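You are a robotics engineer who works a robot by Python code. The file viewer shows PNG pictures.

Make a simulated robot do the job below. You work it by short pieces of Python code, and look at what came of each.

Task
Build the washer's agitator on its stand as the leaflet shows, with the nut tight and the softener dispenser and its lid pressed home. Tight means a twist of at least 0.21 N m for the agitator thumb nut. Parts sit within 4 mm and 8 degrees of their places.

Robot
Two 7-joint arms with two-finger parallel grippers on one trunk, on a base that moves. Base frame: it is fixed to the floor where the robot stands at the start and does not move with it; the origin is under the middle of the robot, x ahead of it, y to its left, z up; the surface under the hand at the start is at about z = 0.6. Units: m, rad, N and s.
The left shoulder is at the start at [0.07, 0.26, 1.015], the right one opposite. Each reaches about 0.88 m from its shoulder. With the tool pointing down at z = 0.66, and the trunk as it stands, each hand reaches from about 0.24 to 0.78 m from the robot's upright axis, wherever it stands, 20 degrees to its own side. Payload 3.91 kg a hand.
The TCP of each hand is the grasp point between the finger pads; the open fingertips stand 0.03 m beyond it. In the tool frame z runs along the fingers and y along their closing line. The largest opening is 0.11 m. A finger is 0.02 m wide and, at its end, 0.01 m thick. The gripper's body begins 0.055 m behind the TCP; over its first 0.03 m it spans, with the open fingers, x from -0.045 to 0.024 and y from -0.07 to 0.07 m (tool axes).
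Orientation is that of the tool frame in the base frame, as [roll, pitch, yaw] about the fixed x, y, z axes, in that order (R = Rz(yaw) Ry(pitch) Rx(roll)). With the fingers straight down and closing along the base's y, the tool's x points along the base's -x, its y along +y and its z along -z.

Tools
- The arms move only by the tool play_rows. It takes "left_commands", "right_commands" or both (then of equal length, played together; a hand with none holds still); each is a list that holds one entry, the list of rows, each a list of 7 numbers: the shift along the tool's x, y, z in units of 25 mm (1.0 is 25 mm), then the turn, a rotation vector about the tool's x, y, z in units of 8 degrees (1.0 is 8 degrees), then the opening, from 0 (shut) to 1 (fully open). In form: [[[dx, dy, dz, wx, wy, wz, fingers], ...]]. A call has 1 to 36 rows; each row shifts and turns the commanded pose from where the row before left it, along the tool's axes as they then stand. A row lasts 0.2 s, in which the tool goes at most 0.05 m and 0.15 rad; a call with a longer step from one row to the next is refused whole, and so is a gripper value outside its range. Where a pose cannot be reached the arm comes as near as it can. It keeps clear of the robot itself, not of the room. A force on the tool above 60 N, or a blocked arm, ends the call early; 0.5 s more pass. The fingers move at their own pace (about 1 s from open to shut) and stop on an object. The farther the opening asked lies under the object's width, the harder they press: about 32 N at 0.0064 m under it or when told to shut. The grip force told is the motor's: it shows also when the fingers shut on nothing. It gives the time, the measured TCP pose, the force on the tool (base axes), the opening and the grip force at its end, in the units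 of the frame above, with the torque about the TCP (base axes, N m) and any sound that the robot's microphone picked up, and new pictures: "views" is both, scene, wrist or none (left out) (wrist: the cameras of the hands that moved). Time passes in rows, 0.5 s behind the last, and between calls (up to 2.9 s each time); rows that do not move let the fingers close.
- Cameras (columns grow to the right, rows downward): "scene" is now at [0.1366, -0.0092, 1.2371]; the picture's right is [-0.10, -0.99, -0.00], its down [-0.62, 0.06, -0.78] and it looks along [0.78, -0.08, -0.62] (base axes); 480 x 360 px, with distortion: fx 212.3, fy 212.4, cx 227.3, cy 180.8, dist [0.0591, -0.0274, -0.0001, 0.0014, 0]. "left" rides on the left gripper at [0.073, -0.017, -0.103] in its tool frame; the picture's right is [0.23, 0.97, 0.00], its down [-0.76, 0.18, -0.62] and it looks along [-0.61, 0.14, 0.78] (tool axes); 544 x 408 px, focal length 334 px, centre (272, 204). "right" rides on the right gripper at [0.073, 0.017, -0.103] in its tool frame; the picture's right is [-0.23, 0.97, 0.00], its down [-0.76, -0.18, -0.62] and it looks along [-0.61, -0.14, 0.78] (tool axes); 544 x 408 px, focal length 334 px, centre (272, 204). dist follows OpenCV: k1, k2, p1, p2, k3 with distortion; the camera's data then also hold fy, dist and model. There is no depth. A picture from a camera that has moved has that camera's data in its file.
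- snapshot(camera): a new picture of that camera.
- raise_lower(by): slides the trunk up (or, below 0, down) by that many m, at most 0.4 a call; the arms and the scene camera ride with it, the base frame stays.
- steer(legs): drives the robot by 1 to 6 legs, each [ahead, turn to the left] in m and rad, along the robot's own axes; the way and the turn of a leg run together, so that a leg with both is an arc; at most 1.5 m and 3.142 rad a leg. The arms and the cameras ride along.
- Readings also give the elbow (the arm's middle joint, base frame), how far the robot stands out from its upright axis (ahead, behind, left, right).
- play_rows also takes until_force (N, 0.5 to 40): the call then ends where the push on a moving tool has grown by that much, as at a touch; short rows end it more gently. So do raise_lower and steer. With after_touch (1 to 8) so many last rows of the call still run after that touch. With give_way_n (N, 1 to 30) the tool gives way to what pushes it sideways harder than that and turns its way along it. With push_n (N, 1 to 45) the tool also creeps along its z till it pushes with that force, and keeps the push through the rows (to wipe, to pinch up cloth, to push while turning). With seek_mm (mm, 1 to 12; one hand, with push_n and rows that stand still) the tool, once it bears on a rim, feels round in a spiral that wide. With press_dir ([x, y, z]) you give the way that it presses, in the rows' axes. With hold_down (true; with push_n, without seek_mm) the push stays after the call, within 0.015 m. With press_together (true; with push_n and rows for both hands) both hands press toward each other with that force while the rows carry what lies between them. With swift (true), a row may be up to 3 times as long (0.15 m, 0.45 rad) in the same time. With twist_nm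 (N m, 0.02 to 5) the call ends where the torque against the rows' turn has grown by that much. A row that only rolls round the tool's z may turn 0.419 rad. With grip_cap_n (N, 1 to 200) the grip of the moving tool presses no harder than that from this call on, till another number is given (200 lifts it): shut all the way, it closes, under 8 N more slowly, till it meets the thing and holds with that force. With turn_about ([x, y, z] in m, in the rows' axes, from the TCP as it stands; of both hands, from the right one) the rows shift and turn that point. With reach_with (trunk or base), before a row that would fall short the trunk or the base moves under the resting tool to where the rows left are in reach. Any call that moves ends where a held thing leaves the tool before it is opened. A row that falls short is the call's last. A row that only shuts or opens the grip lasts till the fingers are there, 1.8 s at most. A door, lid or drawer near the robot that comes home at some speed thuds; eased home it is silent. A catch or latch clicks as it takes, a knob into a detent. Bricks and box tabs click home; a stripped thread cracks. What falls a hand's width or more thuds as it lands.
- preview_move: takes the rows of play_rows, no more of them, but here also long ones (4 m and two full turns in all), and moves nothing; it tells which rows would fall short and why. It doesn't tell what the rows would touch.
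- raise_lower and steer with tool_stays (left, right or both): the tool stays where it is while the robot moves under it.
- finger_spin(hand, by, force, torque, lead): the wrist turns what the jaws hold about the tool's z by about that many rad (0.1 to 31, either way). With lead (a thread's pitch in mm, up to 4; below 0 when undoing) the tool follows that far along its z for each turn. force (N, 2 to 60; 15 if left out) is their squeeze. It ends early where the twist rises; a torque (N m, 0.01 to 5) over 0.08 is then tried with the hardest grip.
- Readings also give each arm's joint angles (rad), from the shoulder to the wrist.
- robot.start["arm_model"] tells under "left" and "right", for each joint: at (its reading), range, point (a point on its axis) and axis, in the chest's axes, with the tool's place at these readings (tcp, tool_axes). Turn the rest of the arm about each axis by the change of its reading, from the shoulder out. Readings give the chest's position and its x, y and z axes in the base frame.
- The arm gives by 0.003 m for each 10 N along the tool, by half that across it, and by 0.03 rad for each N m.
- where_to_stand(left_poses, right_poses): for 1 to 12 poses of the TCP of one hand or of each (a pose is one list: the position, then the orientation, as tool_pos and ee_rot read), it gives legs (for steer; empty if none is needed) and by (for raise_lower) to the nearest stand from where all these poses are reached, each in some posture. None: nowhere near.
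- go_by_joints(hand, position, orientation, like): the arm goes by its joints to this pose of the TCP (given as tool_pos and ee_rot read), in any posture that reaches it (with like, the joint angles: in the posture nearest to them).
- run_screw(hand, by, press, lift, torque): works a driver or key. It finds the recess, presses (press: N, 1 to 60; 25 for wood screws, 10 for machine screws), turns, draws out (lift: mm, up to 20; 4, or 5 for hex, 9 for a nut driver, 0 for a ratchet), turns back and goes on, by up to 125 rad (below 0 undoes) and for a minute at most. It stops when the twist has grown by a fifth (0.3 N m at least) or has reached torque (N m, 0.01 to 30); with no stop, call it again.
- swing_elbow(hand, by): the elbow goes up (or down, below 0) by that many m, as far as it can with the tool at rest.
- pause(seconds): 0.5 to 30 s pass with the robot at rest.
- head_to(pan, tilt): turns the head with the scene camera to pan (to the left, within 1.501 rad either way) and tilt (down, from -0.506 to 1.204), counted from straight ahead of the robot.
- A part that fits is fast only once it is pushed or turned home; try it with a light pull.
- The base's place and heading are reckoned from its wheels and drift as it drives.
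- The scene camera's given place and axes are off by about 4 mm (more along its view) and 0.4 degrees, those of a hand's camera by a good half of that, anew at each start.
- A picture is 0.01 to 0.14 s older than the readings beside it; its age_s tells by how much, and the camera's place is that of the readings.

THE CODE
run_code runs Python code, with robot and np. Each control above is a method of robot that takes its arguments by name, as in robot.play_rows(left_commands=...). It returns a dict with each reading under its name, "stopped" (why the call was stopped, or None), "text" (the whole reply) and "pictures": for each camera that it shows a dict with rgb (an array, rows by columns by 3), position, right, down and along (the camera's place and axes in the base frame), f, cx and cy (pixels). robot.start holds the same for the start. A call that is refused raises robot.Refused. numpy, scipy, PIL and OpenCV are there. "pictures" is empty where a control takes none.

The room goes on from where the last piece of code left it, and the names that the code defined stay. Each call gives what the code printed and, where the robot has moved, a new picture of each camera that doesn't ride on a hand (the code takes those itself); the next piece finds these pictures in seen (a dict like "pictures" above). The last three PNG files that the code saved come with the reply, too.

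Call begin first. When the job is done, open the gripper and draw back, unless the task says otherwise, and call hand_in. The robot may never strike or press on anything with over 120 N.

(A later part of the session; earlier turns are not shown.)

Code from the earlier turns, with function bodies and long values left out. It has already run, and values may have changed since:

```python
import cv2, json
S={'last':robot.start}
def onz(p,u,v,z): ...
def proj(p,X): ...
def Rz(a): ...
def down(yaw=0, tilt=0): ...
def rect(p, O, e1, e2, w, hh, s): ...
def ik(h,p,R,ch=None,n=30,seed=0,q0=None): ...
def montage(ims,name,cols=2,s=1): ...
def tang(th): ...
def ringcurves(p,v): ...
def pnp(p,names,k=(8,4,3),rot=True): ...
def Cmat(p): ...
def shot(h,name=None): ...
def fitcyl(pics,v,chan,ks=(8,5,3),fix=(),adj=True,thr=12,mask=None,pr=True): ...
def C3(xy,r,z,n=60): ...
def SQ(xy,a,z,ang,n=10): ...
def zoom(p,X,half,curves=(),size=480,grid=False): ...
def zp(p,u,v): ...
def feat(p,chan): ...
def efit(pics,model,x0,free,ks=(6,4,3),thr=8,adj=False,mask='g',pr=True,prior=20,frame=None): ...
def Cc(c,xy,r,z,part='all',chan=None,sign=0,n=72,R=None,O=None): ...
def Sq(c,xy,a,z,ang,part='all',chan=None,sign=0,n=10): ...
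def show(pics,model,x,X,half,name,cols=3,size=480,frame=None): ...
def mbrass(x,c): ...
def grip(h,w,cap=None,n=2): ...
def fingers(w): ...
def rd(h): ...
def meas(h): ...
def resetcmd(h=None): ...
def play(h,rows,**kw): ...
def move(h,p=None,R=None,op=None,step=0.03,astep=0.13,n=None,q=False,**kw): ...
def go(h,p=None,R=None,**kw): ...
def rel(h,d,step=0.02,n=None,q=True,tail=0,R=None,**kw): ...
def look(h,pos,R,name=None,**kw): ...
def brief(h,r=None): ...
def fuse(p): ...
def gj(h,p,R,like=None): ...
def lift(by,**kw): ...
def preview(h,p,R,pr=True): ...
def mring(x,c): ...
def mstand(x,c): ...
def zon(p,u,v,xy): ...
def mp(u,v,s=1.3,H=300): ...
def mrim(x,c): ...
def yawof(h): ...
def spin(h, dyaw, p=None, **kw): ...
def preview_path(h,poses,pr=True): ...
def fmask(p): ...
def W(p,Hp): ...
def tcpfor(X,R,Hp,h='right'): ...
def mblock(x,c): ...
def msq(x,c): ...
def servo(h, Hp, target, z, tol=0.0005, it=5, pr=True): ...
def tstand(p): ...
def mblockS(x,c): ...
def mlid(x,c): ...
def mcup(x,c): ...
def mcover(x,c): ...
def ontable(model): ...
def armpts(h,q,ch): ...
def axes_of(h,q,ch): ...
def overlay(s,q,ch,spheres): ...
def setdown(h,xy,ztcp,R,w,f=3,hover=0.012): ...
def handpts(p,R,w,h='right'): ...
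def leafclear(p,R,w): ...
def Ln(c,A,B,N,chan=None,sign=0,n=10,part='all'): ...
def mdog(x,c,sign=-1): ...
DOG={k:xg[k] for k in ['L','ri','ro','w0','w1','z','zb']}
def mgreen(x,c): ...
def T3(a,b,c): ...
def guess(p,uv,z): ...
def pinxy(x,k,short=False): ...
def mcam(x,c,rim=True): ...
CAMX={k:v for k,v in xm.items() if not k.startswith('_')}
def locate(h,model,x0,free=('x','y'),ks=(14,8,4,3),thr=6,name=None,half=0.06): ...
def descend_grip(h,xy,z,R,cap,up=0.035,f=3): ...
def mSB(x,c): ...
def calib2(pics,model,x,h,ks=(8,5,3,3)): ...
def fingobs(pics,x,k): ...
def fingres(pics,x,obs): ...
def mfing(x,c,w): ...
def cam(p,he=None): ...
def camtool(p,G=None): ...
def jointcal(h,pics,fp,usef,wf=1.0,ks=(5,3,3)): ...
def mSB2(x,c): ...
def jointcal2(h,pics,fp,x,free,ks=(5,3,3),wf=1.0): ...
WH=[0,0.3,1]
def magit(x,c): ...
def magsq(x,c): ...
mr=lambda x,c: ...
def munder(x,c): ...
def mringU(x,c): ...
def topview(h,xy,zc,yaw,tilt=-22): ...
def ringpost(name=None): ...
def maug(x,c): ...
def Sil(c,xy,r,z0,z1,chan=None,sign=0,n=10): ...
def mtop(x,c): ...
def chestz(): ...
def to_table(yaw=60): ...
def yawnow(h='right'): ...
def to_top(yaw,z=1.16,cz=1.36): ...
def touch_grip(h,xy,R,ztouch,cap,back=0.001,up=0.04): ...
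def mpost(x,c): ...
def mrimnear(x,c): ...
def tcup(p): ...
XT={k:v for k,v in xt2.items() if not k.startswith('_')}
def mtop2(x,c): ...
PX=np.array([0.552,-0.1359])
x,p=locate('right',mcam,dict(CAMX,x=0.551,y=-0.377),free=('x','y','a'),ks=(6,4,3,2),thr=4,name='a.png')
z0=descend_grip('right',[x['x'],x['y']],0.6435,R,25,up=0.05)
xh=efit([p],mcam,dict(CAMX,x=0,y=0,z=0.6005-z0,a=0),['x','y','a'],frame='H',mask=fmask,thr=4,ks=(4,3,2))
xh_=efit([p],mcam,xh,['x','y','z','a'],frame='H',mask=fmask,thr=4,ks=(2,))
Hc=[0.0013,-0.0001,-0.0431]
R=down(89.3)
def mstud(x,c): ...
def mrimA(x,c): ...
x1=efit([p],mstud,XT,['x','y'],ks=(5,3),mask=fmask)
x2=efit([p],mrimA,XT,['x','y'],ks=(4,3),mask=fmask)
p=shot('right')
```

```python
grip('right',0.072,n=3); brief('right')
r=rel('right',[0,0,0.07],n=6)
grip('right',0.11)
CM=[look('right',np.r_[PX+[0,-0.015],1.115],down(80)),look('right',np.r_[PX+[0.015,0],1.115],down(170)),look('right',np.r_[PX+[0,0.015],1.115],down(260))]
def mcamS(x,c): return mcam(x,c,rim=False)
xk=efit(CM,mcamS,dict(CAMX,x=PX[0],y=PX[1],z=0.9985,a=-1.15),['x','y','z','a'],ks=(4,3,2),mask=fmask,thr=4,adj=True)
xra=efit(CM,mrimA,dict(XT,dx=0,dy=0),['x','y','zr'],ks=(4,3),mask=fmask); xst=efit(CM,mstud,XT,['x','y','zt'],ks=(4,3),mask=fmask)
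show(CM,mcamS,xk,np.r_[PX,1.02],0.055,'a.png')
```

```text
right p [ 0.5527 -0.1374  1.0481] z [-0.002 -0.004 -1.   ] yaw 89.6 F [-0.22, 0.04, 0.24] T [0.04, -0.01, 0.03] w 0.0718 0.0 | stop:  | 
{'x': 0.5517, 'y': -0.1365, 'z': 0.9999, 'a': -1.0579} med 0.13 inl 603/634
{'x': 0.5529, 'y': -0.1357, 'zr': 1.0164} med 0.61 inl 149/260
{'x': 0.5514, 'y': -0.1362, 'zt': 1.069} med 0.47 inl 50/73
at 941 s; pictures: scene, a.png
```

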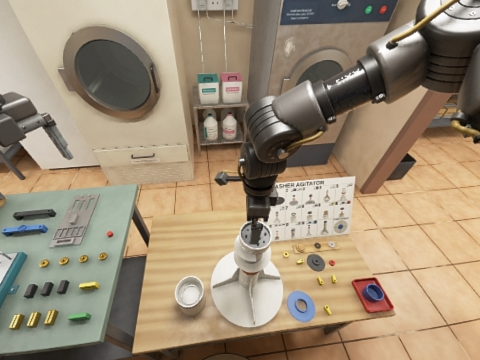

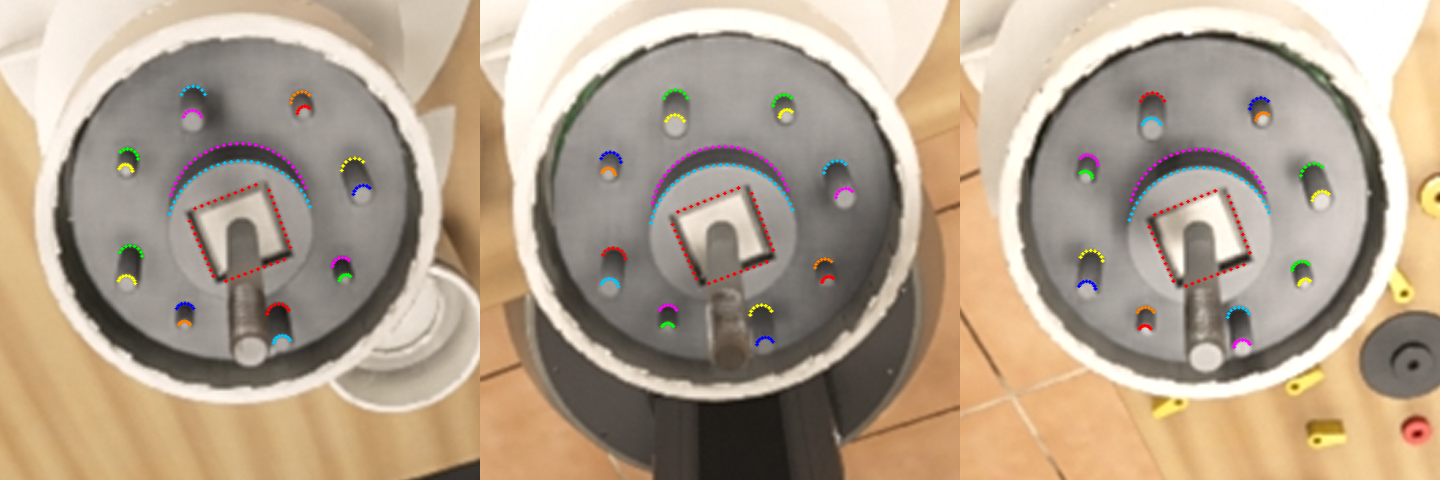

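```python
XK=dict({k:v for k,v in xk.items() if not k.startswith('_')},z=0.9995); PX=np.array([0.5517,-0.1363])
def find_yellow(p,near,z=0.6206):
    # rough hole position and tail direction of the dog nearest to 'near', from an ortho view at its top height
    c=cam(p); s=4000; O=np.r_[near[0]-0.04,near[1]-0.04,z]
    im=rect(c,O,np.array([1.,0,0]),np.array([0,1.,0]),0.08,0.08,s)
    return im
def dog_hover(xy,a):
    yaw=a+90; ctr=np.array(xy)+Rz(a)[:2,0]*0.0082
    dy=yaw-yawnow(); spin('right',dy,np.r_[ctr,0.73]) if abs(dy)>1 else go('right',np.r_[ctr,0.73])
    return look('right',np.r_[ctr,0.675],down(yaw))
to_table(100)
grip('right',0.046)
p=dog_hover([0.526,-0.456],10)
montage([find_yellow(p,[0.53,-0.456])[::-1],find_yellow(p,[0.53,-0.50])[::-1]],'a.png',s=1.5)
x=efit([p],mdog,dict(DOG,x=0.526,y=-0.456,a=10),['x','y','a'],ks=(10,6,3),mask=fmask)
show([p],mdog,x,[x['x'],x['y'],0.615],0.05,'b.png',size=600)
```

```text
{'x': 0.5244, 'y': -0.4561, 'a': 5.4184} med 0.88 inl 10/23
at 957 s; pictures: scene, a.png, b.png
```

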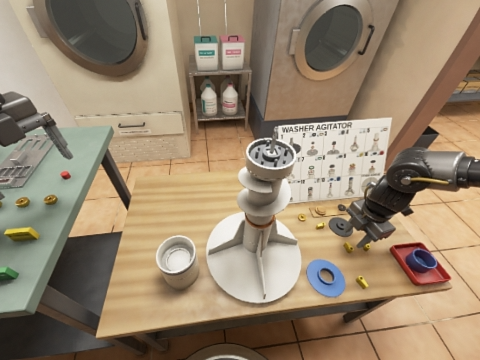

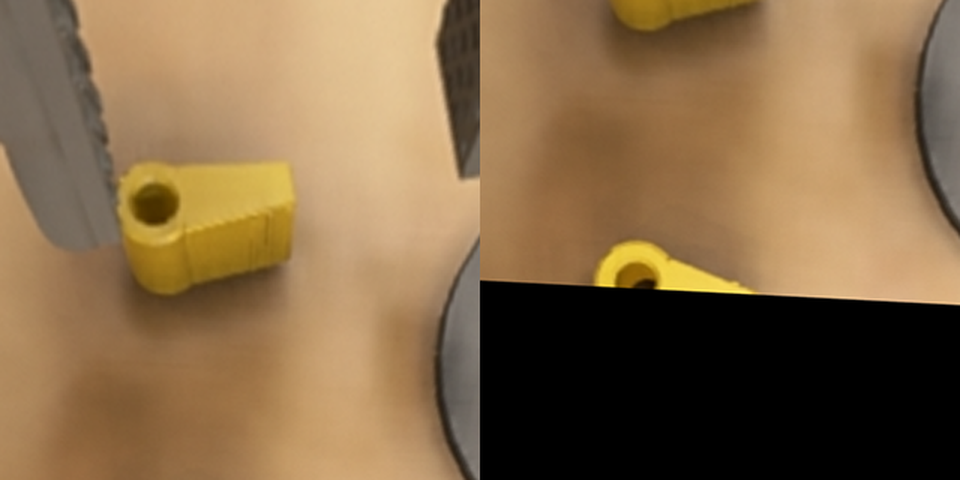

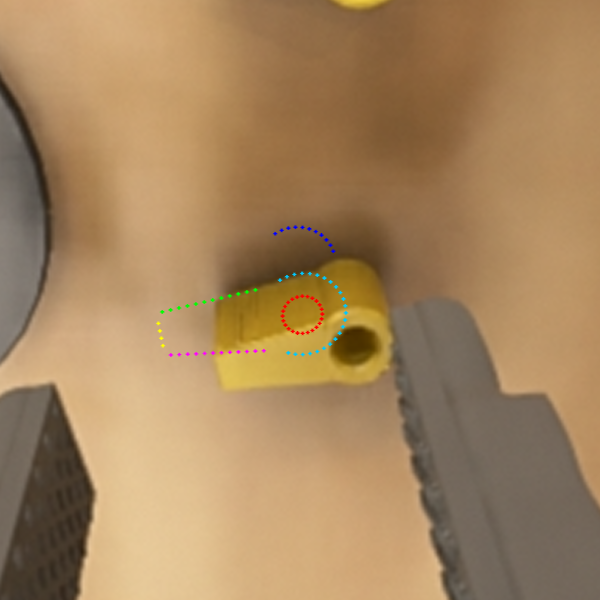

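```python
YL=[0.5,0.5,-1]
def mdog2(x,c):
    xy=np.array([x['x'],x['y']]); z=x['z']; zb=z-0.02; R=Rz(x['a']); L=0.023; ro=0.0068; w0=0.0052; w1=0.0037
    out=[Cc(c,xy,0.0034,z,'near',[1,1,0],1,n=24),Cc(c,xy,0.0034,z,'far',[1,1,0],1,n=24)]
    for zz,part in ((z,'far'),(zb,'near')):
        O=np.r_[xy,zz]
        o=list(Cc(c,xy,ro,zz,part,YL,-1,n=36)); o[3]=o[3]&(o[2]@R[:,0]<0.45); out.append(tuple(o))
        for s in (1,-1): out.append(Ln(c,O+R@[0.007,s*w0,0],O+R@[L-0.001,s*w1,0],R@[0.09,s,0],YL,-1,n=14,part=part))
        out.append(Ln(c,O+R@[L,-0.0025,0],O+R@[L,0.0025,0],R@[1,0,0],YL,-1,n=5,part=part))
    return out
def dog_coarse(p,x0,rad=0.02,arng=30):
    c=cam(p); im=p['rgb'].astype(float); yl=(im@np.array(YL))/(im[...,:2].mean(-1)+20); m=(yl>0.52).astype(np.float32)
    best=(-1,None)
    lab_n,lab,st,cen=cv2.connectedComponentsWithStats(m.astype(np.uint8))
    ctr=np.r_[np.array([x0['x'],x0['y']])+Rz(x0['a'])[:2,0]*0.007,0.6105]; u=proj(c,ctr)[0]
    ids=[i for i in range(1,lab_n) if st[i,4]>300]; i=min(ids,key=lambda i:np.linalg.norm(cen[i]-u)); blob=(lab==i)
    X=onz(c,*cen[i],0.6105)
    for a in np.arange(-arng,arng+1,4)+x0['a']:
        h=X[:2]-Rz(a)[:2,0]*0.0075
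        pts=np.array([np.r_[h,z]+Rz(a)@q for z in (0.6005,0.6205) for q in [[0.023,0.0037,0],[0.023,-0.0037,0]]+[[0.0068*np.cos(t),0.0068*np.sin(t),0] for t in np.arange(12)*np.pi/6]])
        mm=np.zeros(m.shape,np.uint8); cv2.fillConvexPoly(mm,cv2.convexHull(proj(c,pts).round().astype(np.int32)),1)
        iou=(blob&(mm>0)).sum()/(blob|(mm>0)).sum()
        if iou>best[0]: best=(iou,dict(x=h[0],y=h[1],a=a,z=0.6205))
    print('coarse',round(best[0],2),best[1]); return best[1]
def dog_fit(p,x0,name=None):
    x=efit([p],mdog2,dog_coarse(p,x0),['x','y','a'],ks=(5,3,2.5),mask=fmask,thr=5)
    if name: show([p],mdog2,x,[x['x'],x['y'],0.615],0.035,name,size=500)
    return x
x=dog_fit(p,dict(x=0.516,y=-0.45,a=10))
p=dog_hover([x['x'],x['y']],x['a']); x=dog_fit(p,x,'a.png')
```

```text
coarse 0.9 {'x': np.float64(0.5158334998862721), 'y': np.float64(-0.45047144334158296), 'a': np.int64(8), 'z': 0.6205}
{'x': 0.5161, 'y': -0.45, 'a': 8.5235} med 0.34 inl 65/72
coarse 0.87 {'x': np.float64(0.5152933593578871), 'y': np.float64(-0.4505794351787282), 'a': np.float64(6.523516458642208), 'z': 0.6205}
{'x': 0.5162, 'y': -0.45, 'a': 8.2907} med 0.39 inl 70/77
at 959 s; pictures: scene, a.png
```

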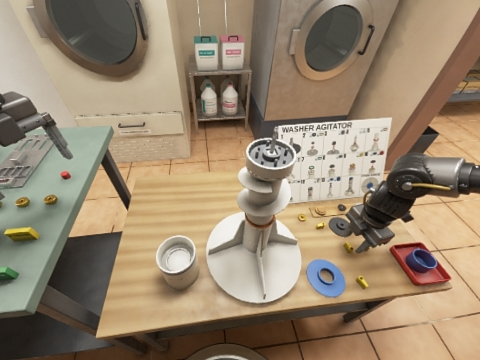

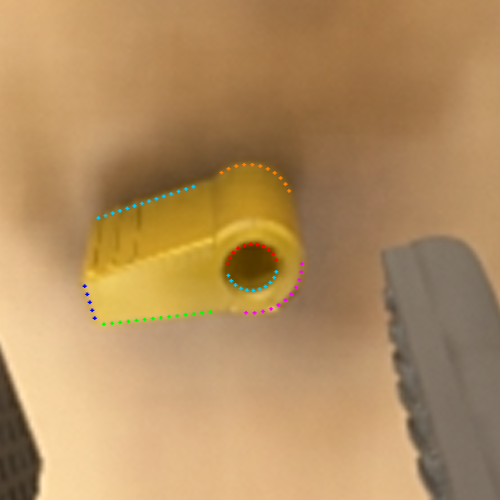

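```python
def mdogH(x,c):
    top=mdog2(x,c); bot=mdog2(dict(x,x=x['x']+x['bx'],y=x['y']+x['by']),c)
    return top[:6]+bot[6:]
def dog_pick(x,name='a.png'):
    R=down(x['a']+90); ctr=np.array([x['x'],x['y']])+Rz(x['a'])[:2,0]*0.0082
    z0=descend_grip('right',ctr,0.6428,R,14,up=0.05)
    assert abs(S['last']['right_grip_width']-0.030)<0.0015
    p=shot('right')
    xh=efit([p],mdogH,dict(x=0,y=0.0082,a=-90,z=0.6205-z0,bx=0,by=0),['x','y','a','bx'],frame='H',mask=fmask,ks=(5,3,2.5),thr=5)
    show([p],mdogH,xh,[0,0,-0.03],0.03,name,size=500,frame='H')
    return xh
xh=dog_pick(x)
```

```text
right p [ 0.5242 -0.4499  0.6425] z [-0.002 -0.006 -1.   ] yaw 98.5 F [-0.18, 0.05, 0.15] T [-0.02, -0.02, 0.0] w 0.0299 12.5 | stop:  | 
{'x': 0.0004, 'y': 0.008, 'a': -90.2778, 'bx': 0.0002} med 0.16 inl 54/64
at 965 s; pictures: scene, a.png
```

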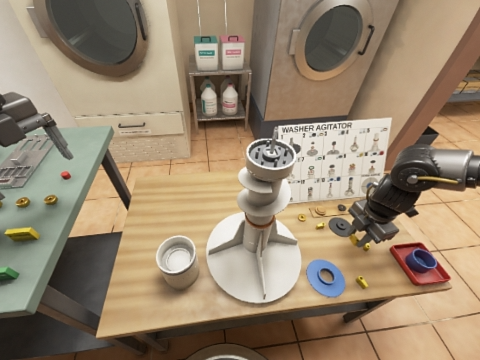

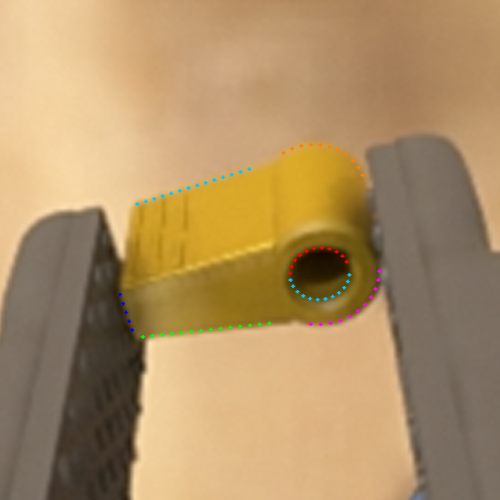

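```python
PHI=3.5
def dogmask(xh):
    def m(p):
        mm=fmask(p); c=camtool(p); R=Rz(xh['a'])
        pts=np.array([np.r_[xh['x'],xh['y'],z]+R@q for z in (xh['z'],xh['z']-0.02) for q in [[0.024,0.005,0],[0.024,-0.005,0]]+[[0.008*np.cos(t),0.008*np.sin(t),0] for t in np.arange(12)*np.pi/6]])
        cv2.fillConvexPoly(mm,cv2.convexHull(proj(c,pts).round().astype(np.int32)),0)
        # dogs already set, and the stud
        c=cam(p)
        for k in PLACED:
            R=Rz(XK['a']+90*k+90-PHI); h=pinxy(XK,k)
            pts=np.array([np.r_[h,z]+R@q for z in (1.006,1.027) for q in [[0.025,0.006,0],[0.025,-0.006,0]]+[[0.009*np.cos(t),0.009*np.sin(t),0] for t in np.arange(12)*np.pi/6]])
            cv2.fillConvexPoly(mm,cv2.convexHull(proj(c,pts).round().astype(np.int32)),0)
        pts=np.concatenate([C3(PX,0.0052,z,12) for z in (1.018,1.07)])
        cv2.fillConvexPoly(mm,cv2.convexHull(proj(c,pts).round().astype(np.int32)),0)
        return mm
    return m
PLACED=[]
def dog_hoverpin(xh,k,zb=1.036):
    yaw=(XK['a']+90*k+90-PHI-xh['a'])%360
    if yaw>330: yaw-=360
    Hd=[xh['x']+xh['bx'],xh['y'],xh['z']-0.02]; R=down(yaw)
    to_top(yaw,z=1.16)
    go('right',tcpfor(np.r_[pinxy(XK,k),1.11],R,Hd),R)
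    r=move('right',tcpfor(np.r_[pinxy(XK,k),zb],R,Hd),R,step=0.008,until_force=2.5,q=True)
    assert not r['stopped']
    return Hd,R
def camfit(p,xh,free=('x','y','a'),pr=True):
    return efit([p],mcamS,XK,list(free),ks=(4,3,2),mask=dogmask(xh),thr=4,pr=pr)
Hd,R=dog_hoverpin(xh,3)
p=shot('right'); x=camfit(p,xh); x_=camfit(p,xh,('x','y','z','a')); print(pinxy(x,3),W(p,Hd))
show([p],mcamS,x,np.r_[pinxy(x,3)*0.5+PX*0.5,1.02],0.045,'a.png',size=800)
```

```text
{'x': 0.5519, 'y': -0.1352, 'a': -0.8606} med 0.27 inl 40/42
{'x': 0.5518, 'y': -0.1356, 'z': 1.0001, 'a': -0.9226} med 0.18 inl 42/44
[ 0.5515 -0.1639] [ 0.5513 -0.1655  1.0354]
at 980 s; pictures: scene, a.png
```

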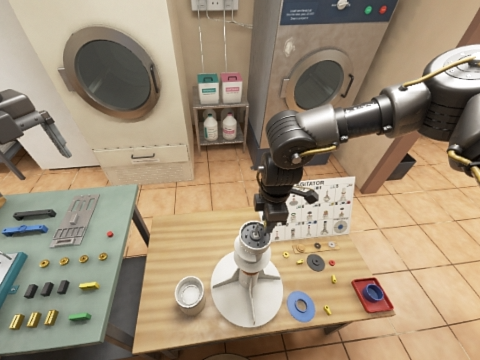

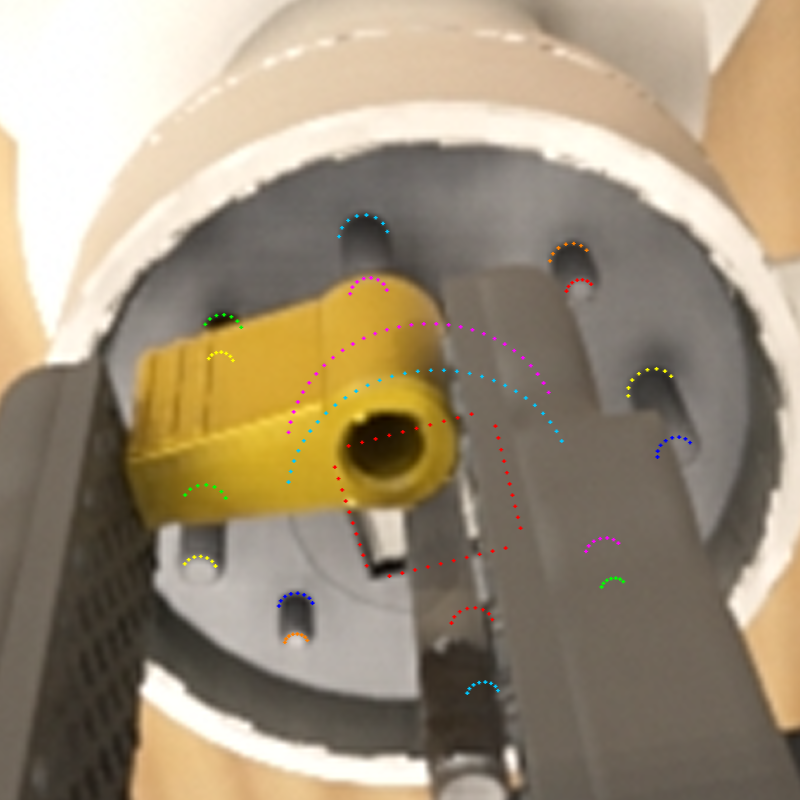

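```python
def mrimB(x,c):
    xy=[x['x']+x['dx'],x['y']+x['dy']]
    return [Cc(c,xy,x['ri'],1.0168,'near',[1,1,1],1),Cc(c,xy,x['rn'],1.0168,'near',[1,1,1],-1),Cc(c,xy,x['ri'],1.0168,'far',[1,1,1],1)]
def mboth(x,c): return mcamS(x,c)+mrimB(x,c)
def dog_tie(xh):
    p=shot('right'); x=camfit(p,xh)
    return efit([p],mrimB,dict(x,dx=0.0012,dy=0.0006,ri=0.0423,rn=0.0464),['dx','dy','ri','rn'],ks=(4,3),mask=dogmask(xh),thr=8)
def dog_set(xh,k,Hd,R,xb,name='a.png'):
    def tg(p):
        x=efit([p],mboth,xb,['x','y'],ks=(4,3,2),mask=dogmask(xh),thr=4,pr=False); S['lastfit']=x
        return pinxy(x,k)
    p=shot('right'); d=tg(p)-W(p,Hd)[:2]
    rel('right',np.r_[d,1.0245-W(p,Hd)[2]],n=5,tail=1)
    p,d=servo('right',Hd,tg,1.024,tol=0.0004,it=7)
    show([p],mboth,S['lastfit'],np.r_[pinxy(xb,k)*0.5+PX*0.5,1.02],0.05,name,size=600)
    r=rel('right',[0,0,-0.02],n=20,until_force=2,q=False)
    p=shot('right'); print('bottom',W(p,Hd),'pin',tg(p))
    return p
XK['z']=0.9998
xb=dog_tie(xh)
p=dog_set(xh,3,Hd,R,xb)
montage([zoom(p,np.r_[PX,1.02],0.055,[],700)],'b.png',cols=1)
```

```text
{'x': 0.5519, 'y': -0.1354, 'a': -0.8898} med 0.23 inl 40/42
{'dx': 0.0007, 'dy': -0.0002, 'ri': 0.0424, 'rn': 0.0465} med 0.20 inl 48/58
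  servo [ 0.23 -0.33 -0.82]
  servo [-0.04 -0.58 -0.44]
  servo [ 0.04  0.43 -0.41]
  servo [-0.19  0.25 -0.28]
right p [ 0.5594 -0.1648  1.0506] z [-0.002 -0.007 -1.   ] yaw 85.7 F [-0.2, -0.2, 0.6] T [0.03, 0.0, 0.0] w 0.0299 12.5 | stop: stopped in row 18 (right hand): the force on the tool changed by as much as was asked; the commanded pose now lies on the row's line, as far along as the tool got | 
bottom [ 0.5517 -0.1638  1.0084] pin [ 0.5519 -0.1642]
at 987 s; pictures: scene, a.png, b.png
```

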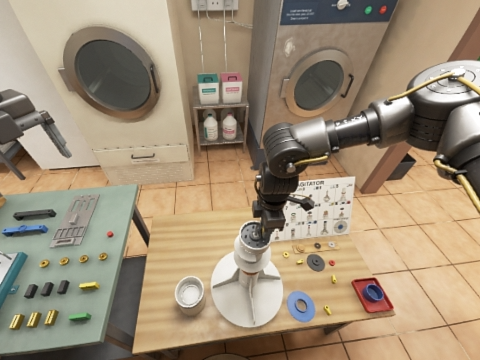

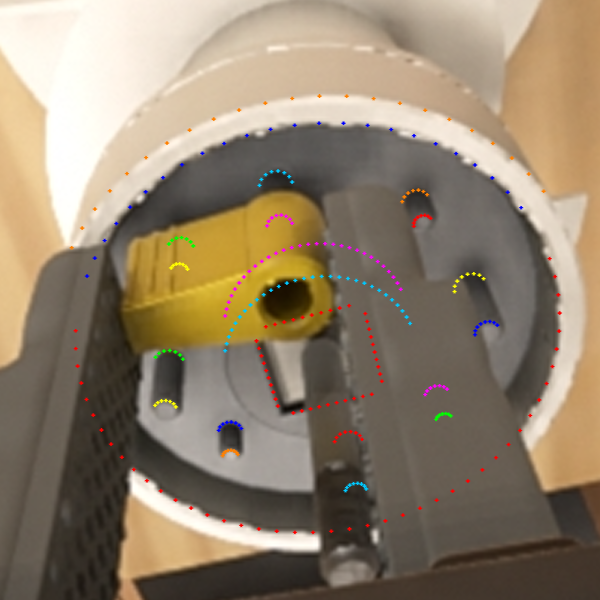

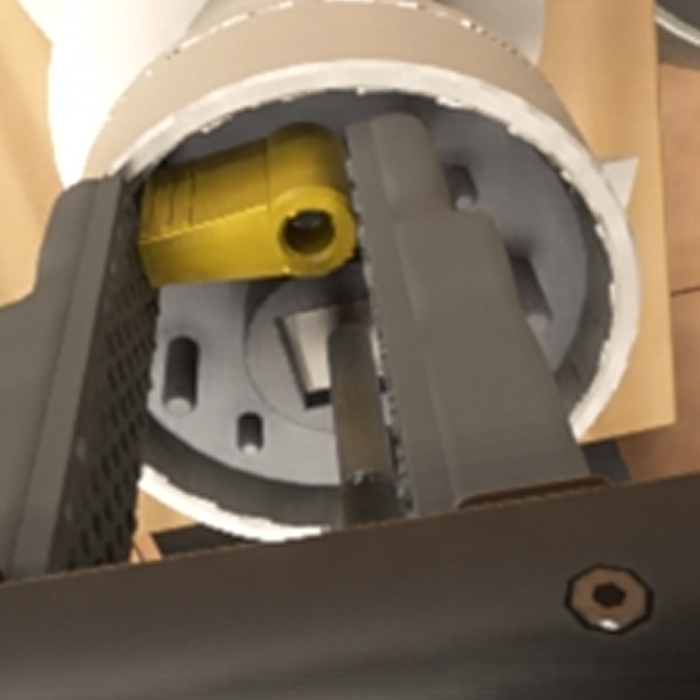

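```python
def dog_release(k,name='a.png'):
    grip('right',0.037,n=3); brief('right')
    rel('right',[0,0,0.012],n=4); rel('right',[0,0,0.06],n=4)
    PLACED.append(k)
    grip('right',0.09)
    yaw=yawof('right')
    p=look('right',np.r_[PX-Rz(yaw)[:2,0]*0.005,1.125],down(yaw))
    x=efit([p],mcamS,XK,['x','y'],ks=(4,3,2),mask=fmask,thr=4,pr=False)
    cs=[]
    for j in PLACED:
        h=pinxy(x,j); th=XK['a']+90*j
        g=efit([p],mdog2,dict(x=h[0],y=h[1],z=1.0263,a=th+90-PHI),['x','y','a'],ks=(4,3),mask=fmask,thr=5,pr=False)
        print('dog',j,'off pin',np.round((np.array([g['x'],g['y']])-h)*1e3,1),'outward angle %.1f'%(th+90-g['a']),g['_n']); cs.append(g)
    show([p],lambda x,c:sum([mdog2(g,c) for g in cs],[]),x,np.r_[PX,1.02],0.055,name,size=700)
dog_release(3)
```

```text
right p [ 0.5599 -0.1648  1.0505] z [-0.001 -0.007 -1.   ] yaw 85.6 F [-0.29, 0.08, 0.15] T [0.01, 0.06, 0.04] w 0.0368 0.1 | stop:  | 
dog 3 off pin [0.2 0.5] outward angle 2.8 59
at 993 s; pictures: scene, a.png
```

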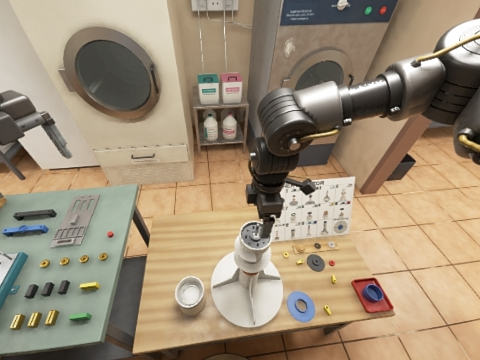

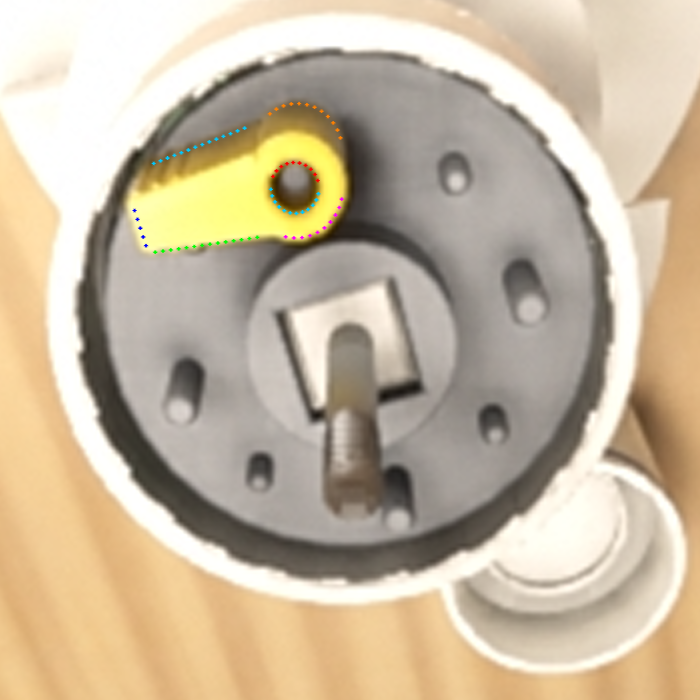

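```python
def dog_fetch(guess,k):
    to_table((guess['a']+90)); grip('right',0.046)
    p=dog_hover([guess['x'],guess['y']],guess['a']); x=dog_fit(p,guess)
    p=dog_hover([x['x'],x['y']],x['a']); x=dog_fit(p,x,'a.png'); assert x['_n']>45
    xh=dog_pick(x,'b.png'); assert xh['_n']>35 and abs(xh['bx'])<0.001
    Hd,R=dog_hoverpin(xh,k,1.045)
    xb=dog_tie(xh)
    p=shot('right'); show([p],mboth,efit([p],mboth,xb,['x','y'],ks=(3,2),mask=dogmask(xh),thr=4),np.r_[PX,1.02],0.055,'c.png',size=600)
    return xh,Hd,R,xb
xh,Hd,R,xb=dog_fetch(dict(x=0.516,y=-0.5067,a=-15),2)
```

```text
coarse 0.81 {'x': np.float64(0.5158321908842485), 'y': np.float64(-0.5084330026602398), 'a': np.int64(-17), 'z': 0.6205}
{'x': 0.5166, 'y': -0.5076, 'a': -15.9797} med 0.39 inl 77/79
coarse 0.86 {'x': np.float64(0.5161849980784907), 'y': np.float64(-0.5090413433147597), 'a': np.float64(-9.979725985356586), 'z': 0.6205}
{'x': 0.5168, 'y': -0.5076, 'a': -15.9946} med 0.38 inl 66/78
right p [ 0.5232 -0.5093  0.6425] z [ 0.    -0.006 -1.   ] yaw 73.9 F [-0.01, 0.05, 0.21] T [-0.01, -0.03, 0.03] w 0.0298 11.5 | stop:  | 
{'x': -0.0004, 'y': 0.0081, 'a': -90.4765, 'bx': 0.0005} med 0.21 inl 50/59
  (off its aim by [-0.0016 -0.0969  0.0039] )
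  (off its aim by [ 0.0289 -0.089   0.0119] )
  (off its aim by [ 0.0275 -0.0853  0.0611] )
{'x': 0.5523, 'y': -0.1356, 'a': -1.1127} med 0.17 inl 117/126
{'dx': 0.0004, 'dy': -0.0006, 'ri': 0.0426, 'rn': 0.0465} med 0.23 inl 50/53
{'x': 0.5523, 'y': -0.1356} med 0.18 inl 166/179
at 1028 s; pictures: scene, a.png, b.png, c.png
```

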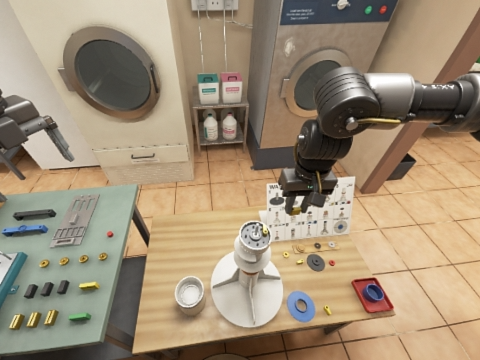

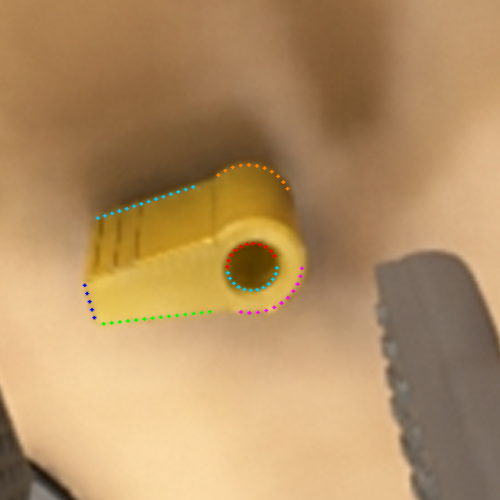

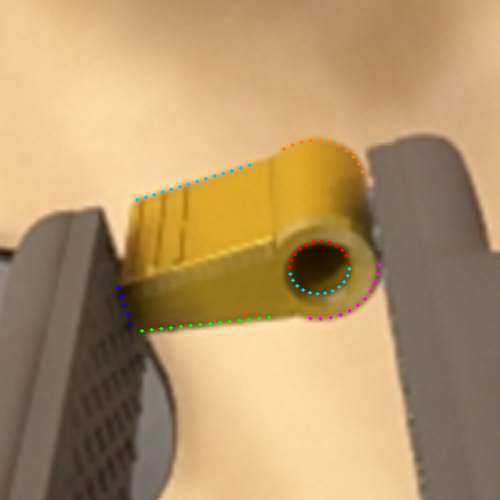

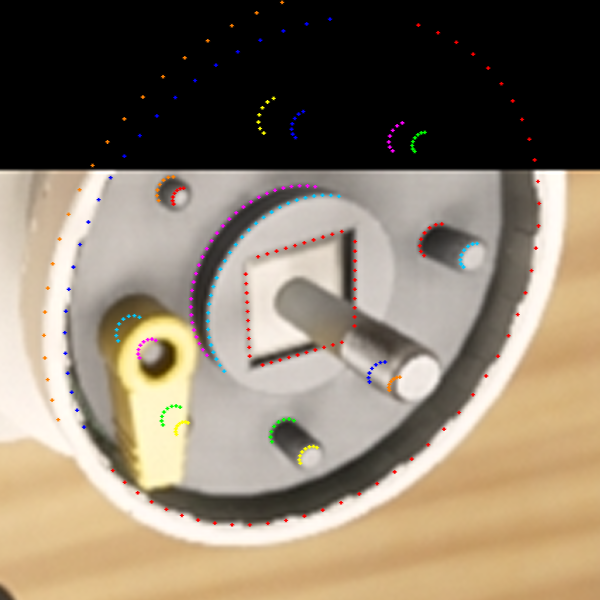

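```python
print(S['last']['text'])
def go(h,p=None,R=None,**kw):
    kw.setdefault('q',True); r=move(h,p,R,**kw)
    if 'out of reach' in r['text']: resetcmd(h); brief(h); raise RuntimeError('out of reach')
    assert not r['stopped'],r['stopped']; return r
resetcmd()
t=tcpfor(np.r_[pinxy(XK,2),1.006],R,Hd)
for dz in (0,0.1):
    for o in ik('right',t+[0,0,dz],R,n=25): print(dz,'  %.2f'%o[0],o[1],o[2])
```

```text
time_s: 1028.4
left_tool_pos: [0.5814, 0.3006, 1.3125]
left_ee_rot: [3.14, 0.001, 0.906]
left_ft_force: [0.7, -0.3, 0.0]
left_torque: [-0.01, 0.02, 0.0]
left_grip_width: 0.11
left_finger_force: 0.0
left_joint angles: [2.587, 0.799, -2.258, 2.094, -1.351, 0.621, 0.607]
left_elbow: [0.4179, 0.487, 1.5886]
right_tool_pos: [0.55, -0.229, 1.148]
right_ee_rot: [3.131, -0.006, 3.075]
right_ft_force: [0.1, -0.1, 0.0]
right_torque: [0.01, 0.0, 0.04]
right_grip_width: 0.0298
right_finger_force: 11.8
right_joint angles: [1.791, 0.475, -1.695, 2.002, -1.459, 0.175, 3.014]
right_elbow: [0.4569, -0.4523, 1.4331]
right hand out of reach, approached as far as the arm can: row 3 (row 3: joint 5, 7 at its end (1 is at the shoulder); short by 0.009 m and 0.0 rad)
right joints allow a turn about the tool's z of: [0.0, -6.109]
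trunk travel left (down, up): [-0.87, 0.07]
robot x, y, heading: [0.1113, 0.0155, -0.151]
stands out: [0.517, 0.284, 0.594, 0.47]
chest position: [0.1108, 0.0127, 1.3603]
chest axes: [[0.989, -0.148, -0.0003], [0.148, 0.989, 0.0], [0.0003, 0.0, 1.0]]
head pan, tilt: [0.002, 0.799]
0   0.01 [ 1.8245  0.1568 -2.1236  2.0165 -1.0055  0.0185 -2.9956] [ 0.5025 -0.3421  1.4393]
0.1   0.06 [ 2.0633  0.1906 -2.0535  2.0885 -1.0098  0.2424 -2.9415] [ 0.47   -0.3491  1.5257]
at 1028 s; pictures: none, as the robot has not moved
```

```python
def dog_hoverpin(xh,k,zb=1.045,fromtable=True):
    yaw=(XK['a']+90*k+90-PHI-xh['a'])%360
    assert 25<yaw<320,yaw
    Hd=[xh['x']+xh['bx'],xh['y'],xh['z']-0.02]; R=down(yaw)
    if fromtable: to_top(yaw,z=1.16)
    else: spin('right',yaw-yawnow())
    go('right',tcpfor(np.r_[pinxy(XK,k),1.11],R,Hd),R)
    go('right',tcpfor(np.r_[pinxy(XK,k),zb],R,Hd),R,step=0.008,until_force=2.5)
    return Hd,R
go('right',[0.55,-0.25,1.17],down(10))
Hd,R=dog_hoverpin(xh,0,fromtable=False)
xb=dog_tie(xh)
p=shot('right'); show([p],mboth,efit([p],mboth,xb,['x','y'],ks=(3,2),mask=dogmask(xh),thr=4),np.r_[PX,1.02],0.055,'c.png',size=600)
assert xb['_n']>35
p=dog_set(xh,0,Hd,R,xb)
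montage([zoom(p,np.r_[PX,1.02],0.055,[],600)],'b.png',cols=1)
```

```text
{'x': 0.5518, 'y': -0.1348, 'a': -0.9676} med 0.12 inl 47/55
{'dx': 0.0017, 'dy': -0.0001, 'ri': 0.0426, 'rn': 0.0468} med 0.18 inl 50/58
{'x': 0.5518, 'y': -0.1348} med 0.17 inl 97/113
  servo [-0.45 -0.09  0.8 ]
  servo [ 0.05 -1.09 -0.64]
  servo [0.42 0.24 0.69]
  servo [-0.06  0.4   1.24]
  servo [-0.06  0.02 -0.94]
right p [ 0.5815 -0.1277  1.0506] z [-0.001 -0.002 -1.   ] yaw 176.1 F [-0.3, 0.1, 1.3] T [0.0, -0.02, 0.0] w 0.0298 12.0 | stop: stopped in row 18 (right hand): the force on the tool changed by as much as was asked; the commanded pose now lies on the row's line, as far along as the tool got | 
bottom [ 0.5807 -0.1358  1.0087] pin [ 0.5804 -0.1361]
at 1048 s; pictures: scene, c.png, a.png, b.png
```

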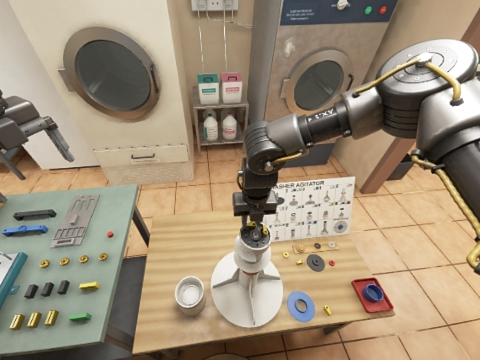

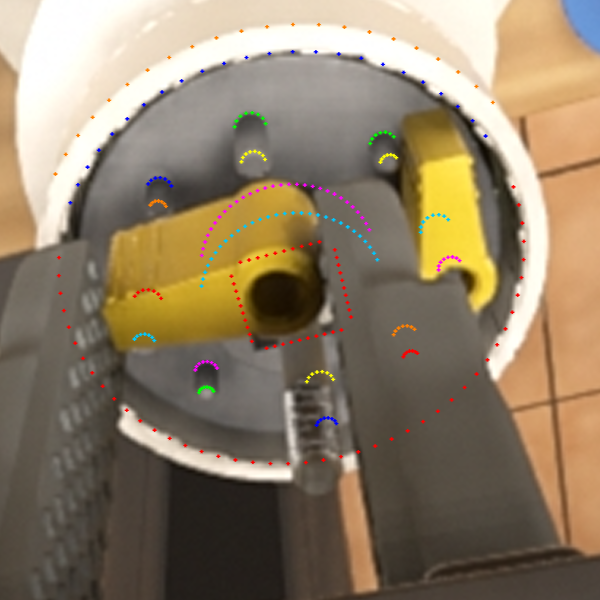

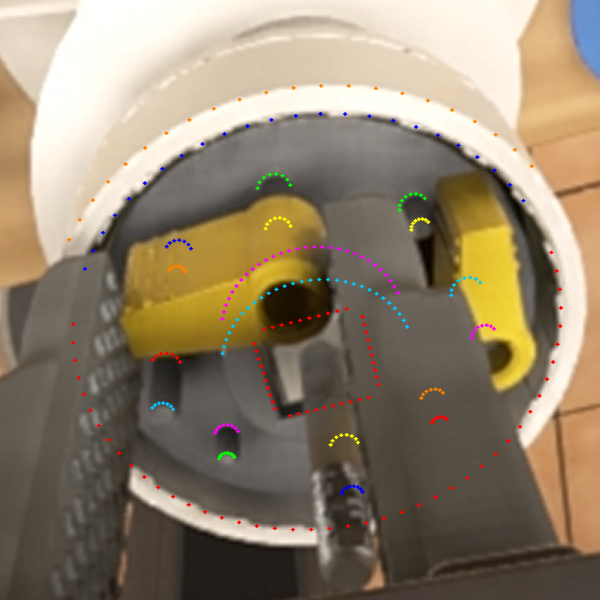

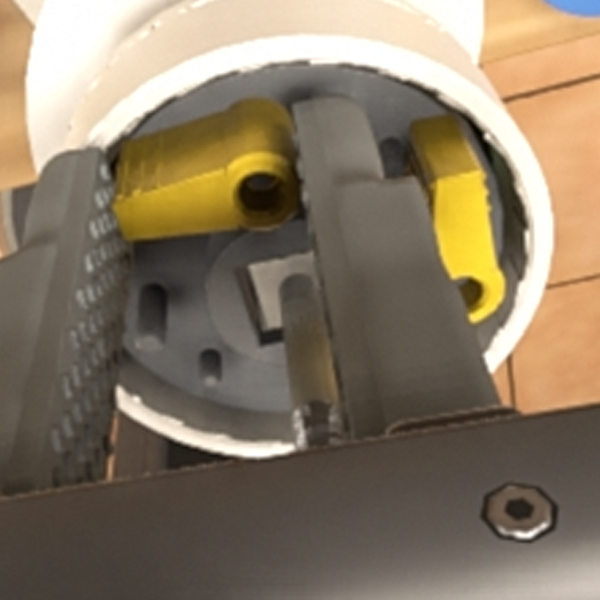

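```python
dog_release(0,'d.png')
SG={'s':1}
def dog_hover(xy,a):
    yaw=a+90*SG['s']; ctr=np.array(xy)+Rz(a)[:2,0]*0.0082
    dy=yaw-yawnow(); spin('right',dy,np.r_[ctr,0.73]) if abs(dy)>1 else go('right',np.r_[ctr,0.73])
    return look('right',np.r_[ctr,0.675],down(yaw))
def dog_pick(x,name='a.png'):
    s=SG['s']; R=down(x['a']+90*s); ctr=np.array([x['x'],x['y']])+Rz(x['a'])[:2,0]*0.0082
    z0=descend_grip('right',ctr,0.6428,R,14,up=0.05)
    assert abs(S['last']['right_grip_width']-0.030)<0.0015
    p=shot('right')
    xh=efit([p],mdogH,dict(x=0,y=0.0082*s,a=-90*s,z=0.6205-z0,bx=0,by=0),['x','y','a','bx'],frame='H',mask=fmask,ks=(5,3,2.5),thr=5)
    show([p],mdogH,xh,[0,0,-0.03],0.03,name,size=500,frame='H')
    return xh
def dog_fetch(guess,k,s=1):
    SG['s']=s
    to_table((guess['a']+90*s)); grip('right',0.046)
    p=dog_hover([guess['x'],guess['y']],guess['a']); x=dog_fit(p,guess)
    p=dog_hover([x['x'],x['y']],x['a']); x=dog_fit(p,x); assert x['_n']>45
    xh=dog_pick(x,'b.png'); S['xh']=xh; assert xh['_n']>35 and abs(xh['bx'])<0.001
    Hd,R=dog_hoverpin(xh,k,1.045)
    xb=dog_tie(xh)
    p=shot('right'); show([p],mboth,efit([p],mboth,xb,['x','y'],ks=(3,2),mask=dogmask(xh),thr=4),np.r_[PX,1.02],0.055,'c.png',size=600)
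    return xh,Hd,R,xb
xh,Hd,R,xb=dog_fetch(dict(x=0.426,y=-0.426,a=185),2,s=-1)
```

```text
right p [ 0.5806 -0.1279  1.0502] z [-0.001 -0.003 -1.   ] yaw 176.0 F [-0.02, -0.05, 0.0] T [0.0, 0.01, -0.01] w 0.0367 0.1 | stop:  | 
dog 3 off pin [-0.4  0.1] outward angle 5.1 64
dog 0 off pin [0.  0.5] outward angle 1.5 55
coarse 0.89 {'x': np.float64(0.4258866734790133), 'y': np.float64(-0.4280577330907618), 'a': np.int64(187), 'z': 0.6205}
{'x': 0.427, 'y': -0.4271, 'a': 190.3553} med 0.30 inl 74/77
coarse 0.91 {'x': np.float64(0.42637639308745273), 'y': np.float64(-0.4284403358014657), 'a': np.float64(188.3553075805128), 'z': 0.6205}
{'x': 0.4271, 'y': -0.428, 'a': 190.1962} med 0.21 inl 68/72
right p [ 0.4208 -0.4292  0.645 ] z [ 0.     0.002 -1.   ] yaw 100.2 F [-0.02, 0.09, 0.37] T [0.02, 0.0, 0.0] w 0.0298 12.7 | stop:  | 
{'x': 0.0009, 'y': -0.0084, 'a': 90.7215, 'bx': -0.0002} med 0.19 inl 58/63
{'x': 0.5512, 'y': -0.1348, 'a': -1.2529} med 0.14 inl 122/138
{'dx': 0.0019, 'dy': -0.0002, 'ri': 0.0423, 'rn': 0.0464} med 0.22 inl 26/35
{'x': 0.5512, 'y': -0.1348} med 0.15 inl 147/171
at 1092 s; pictures: scene, d.png, b.png, c.png
```

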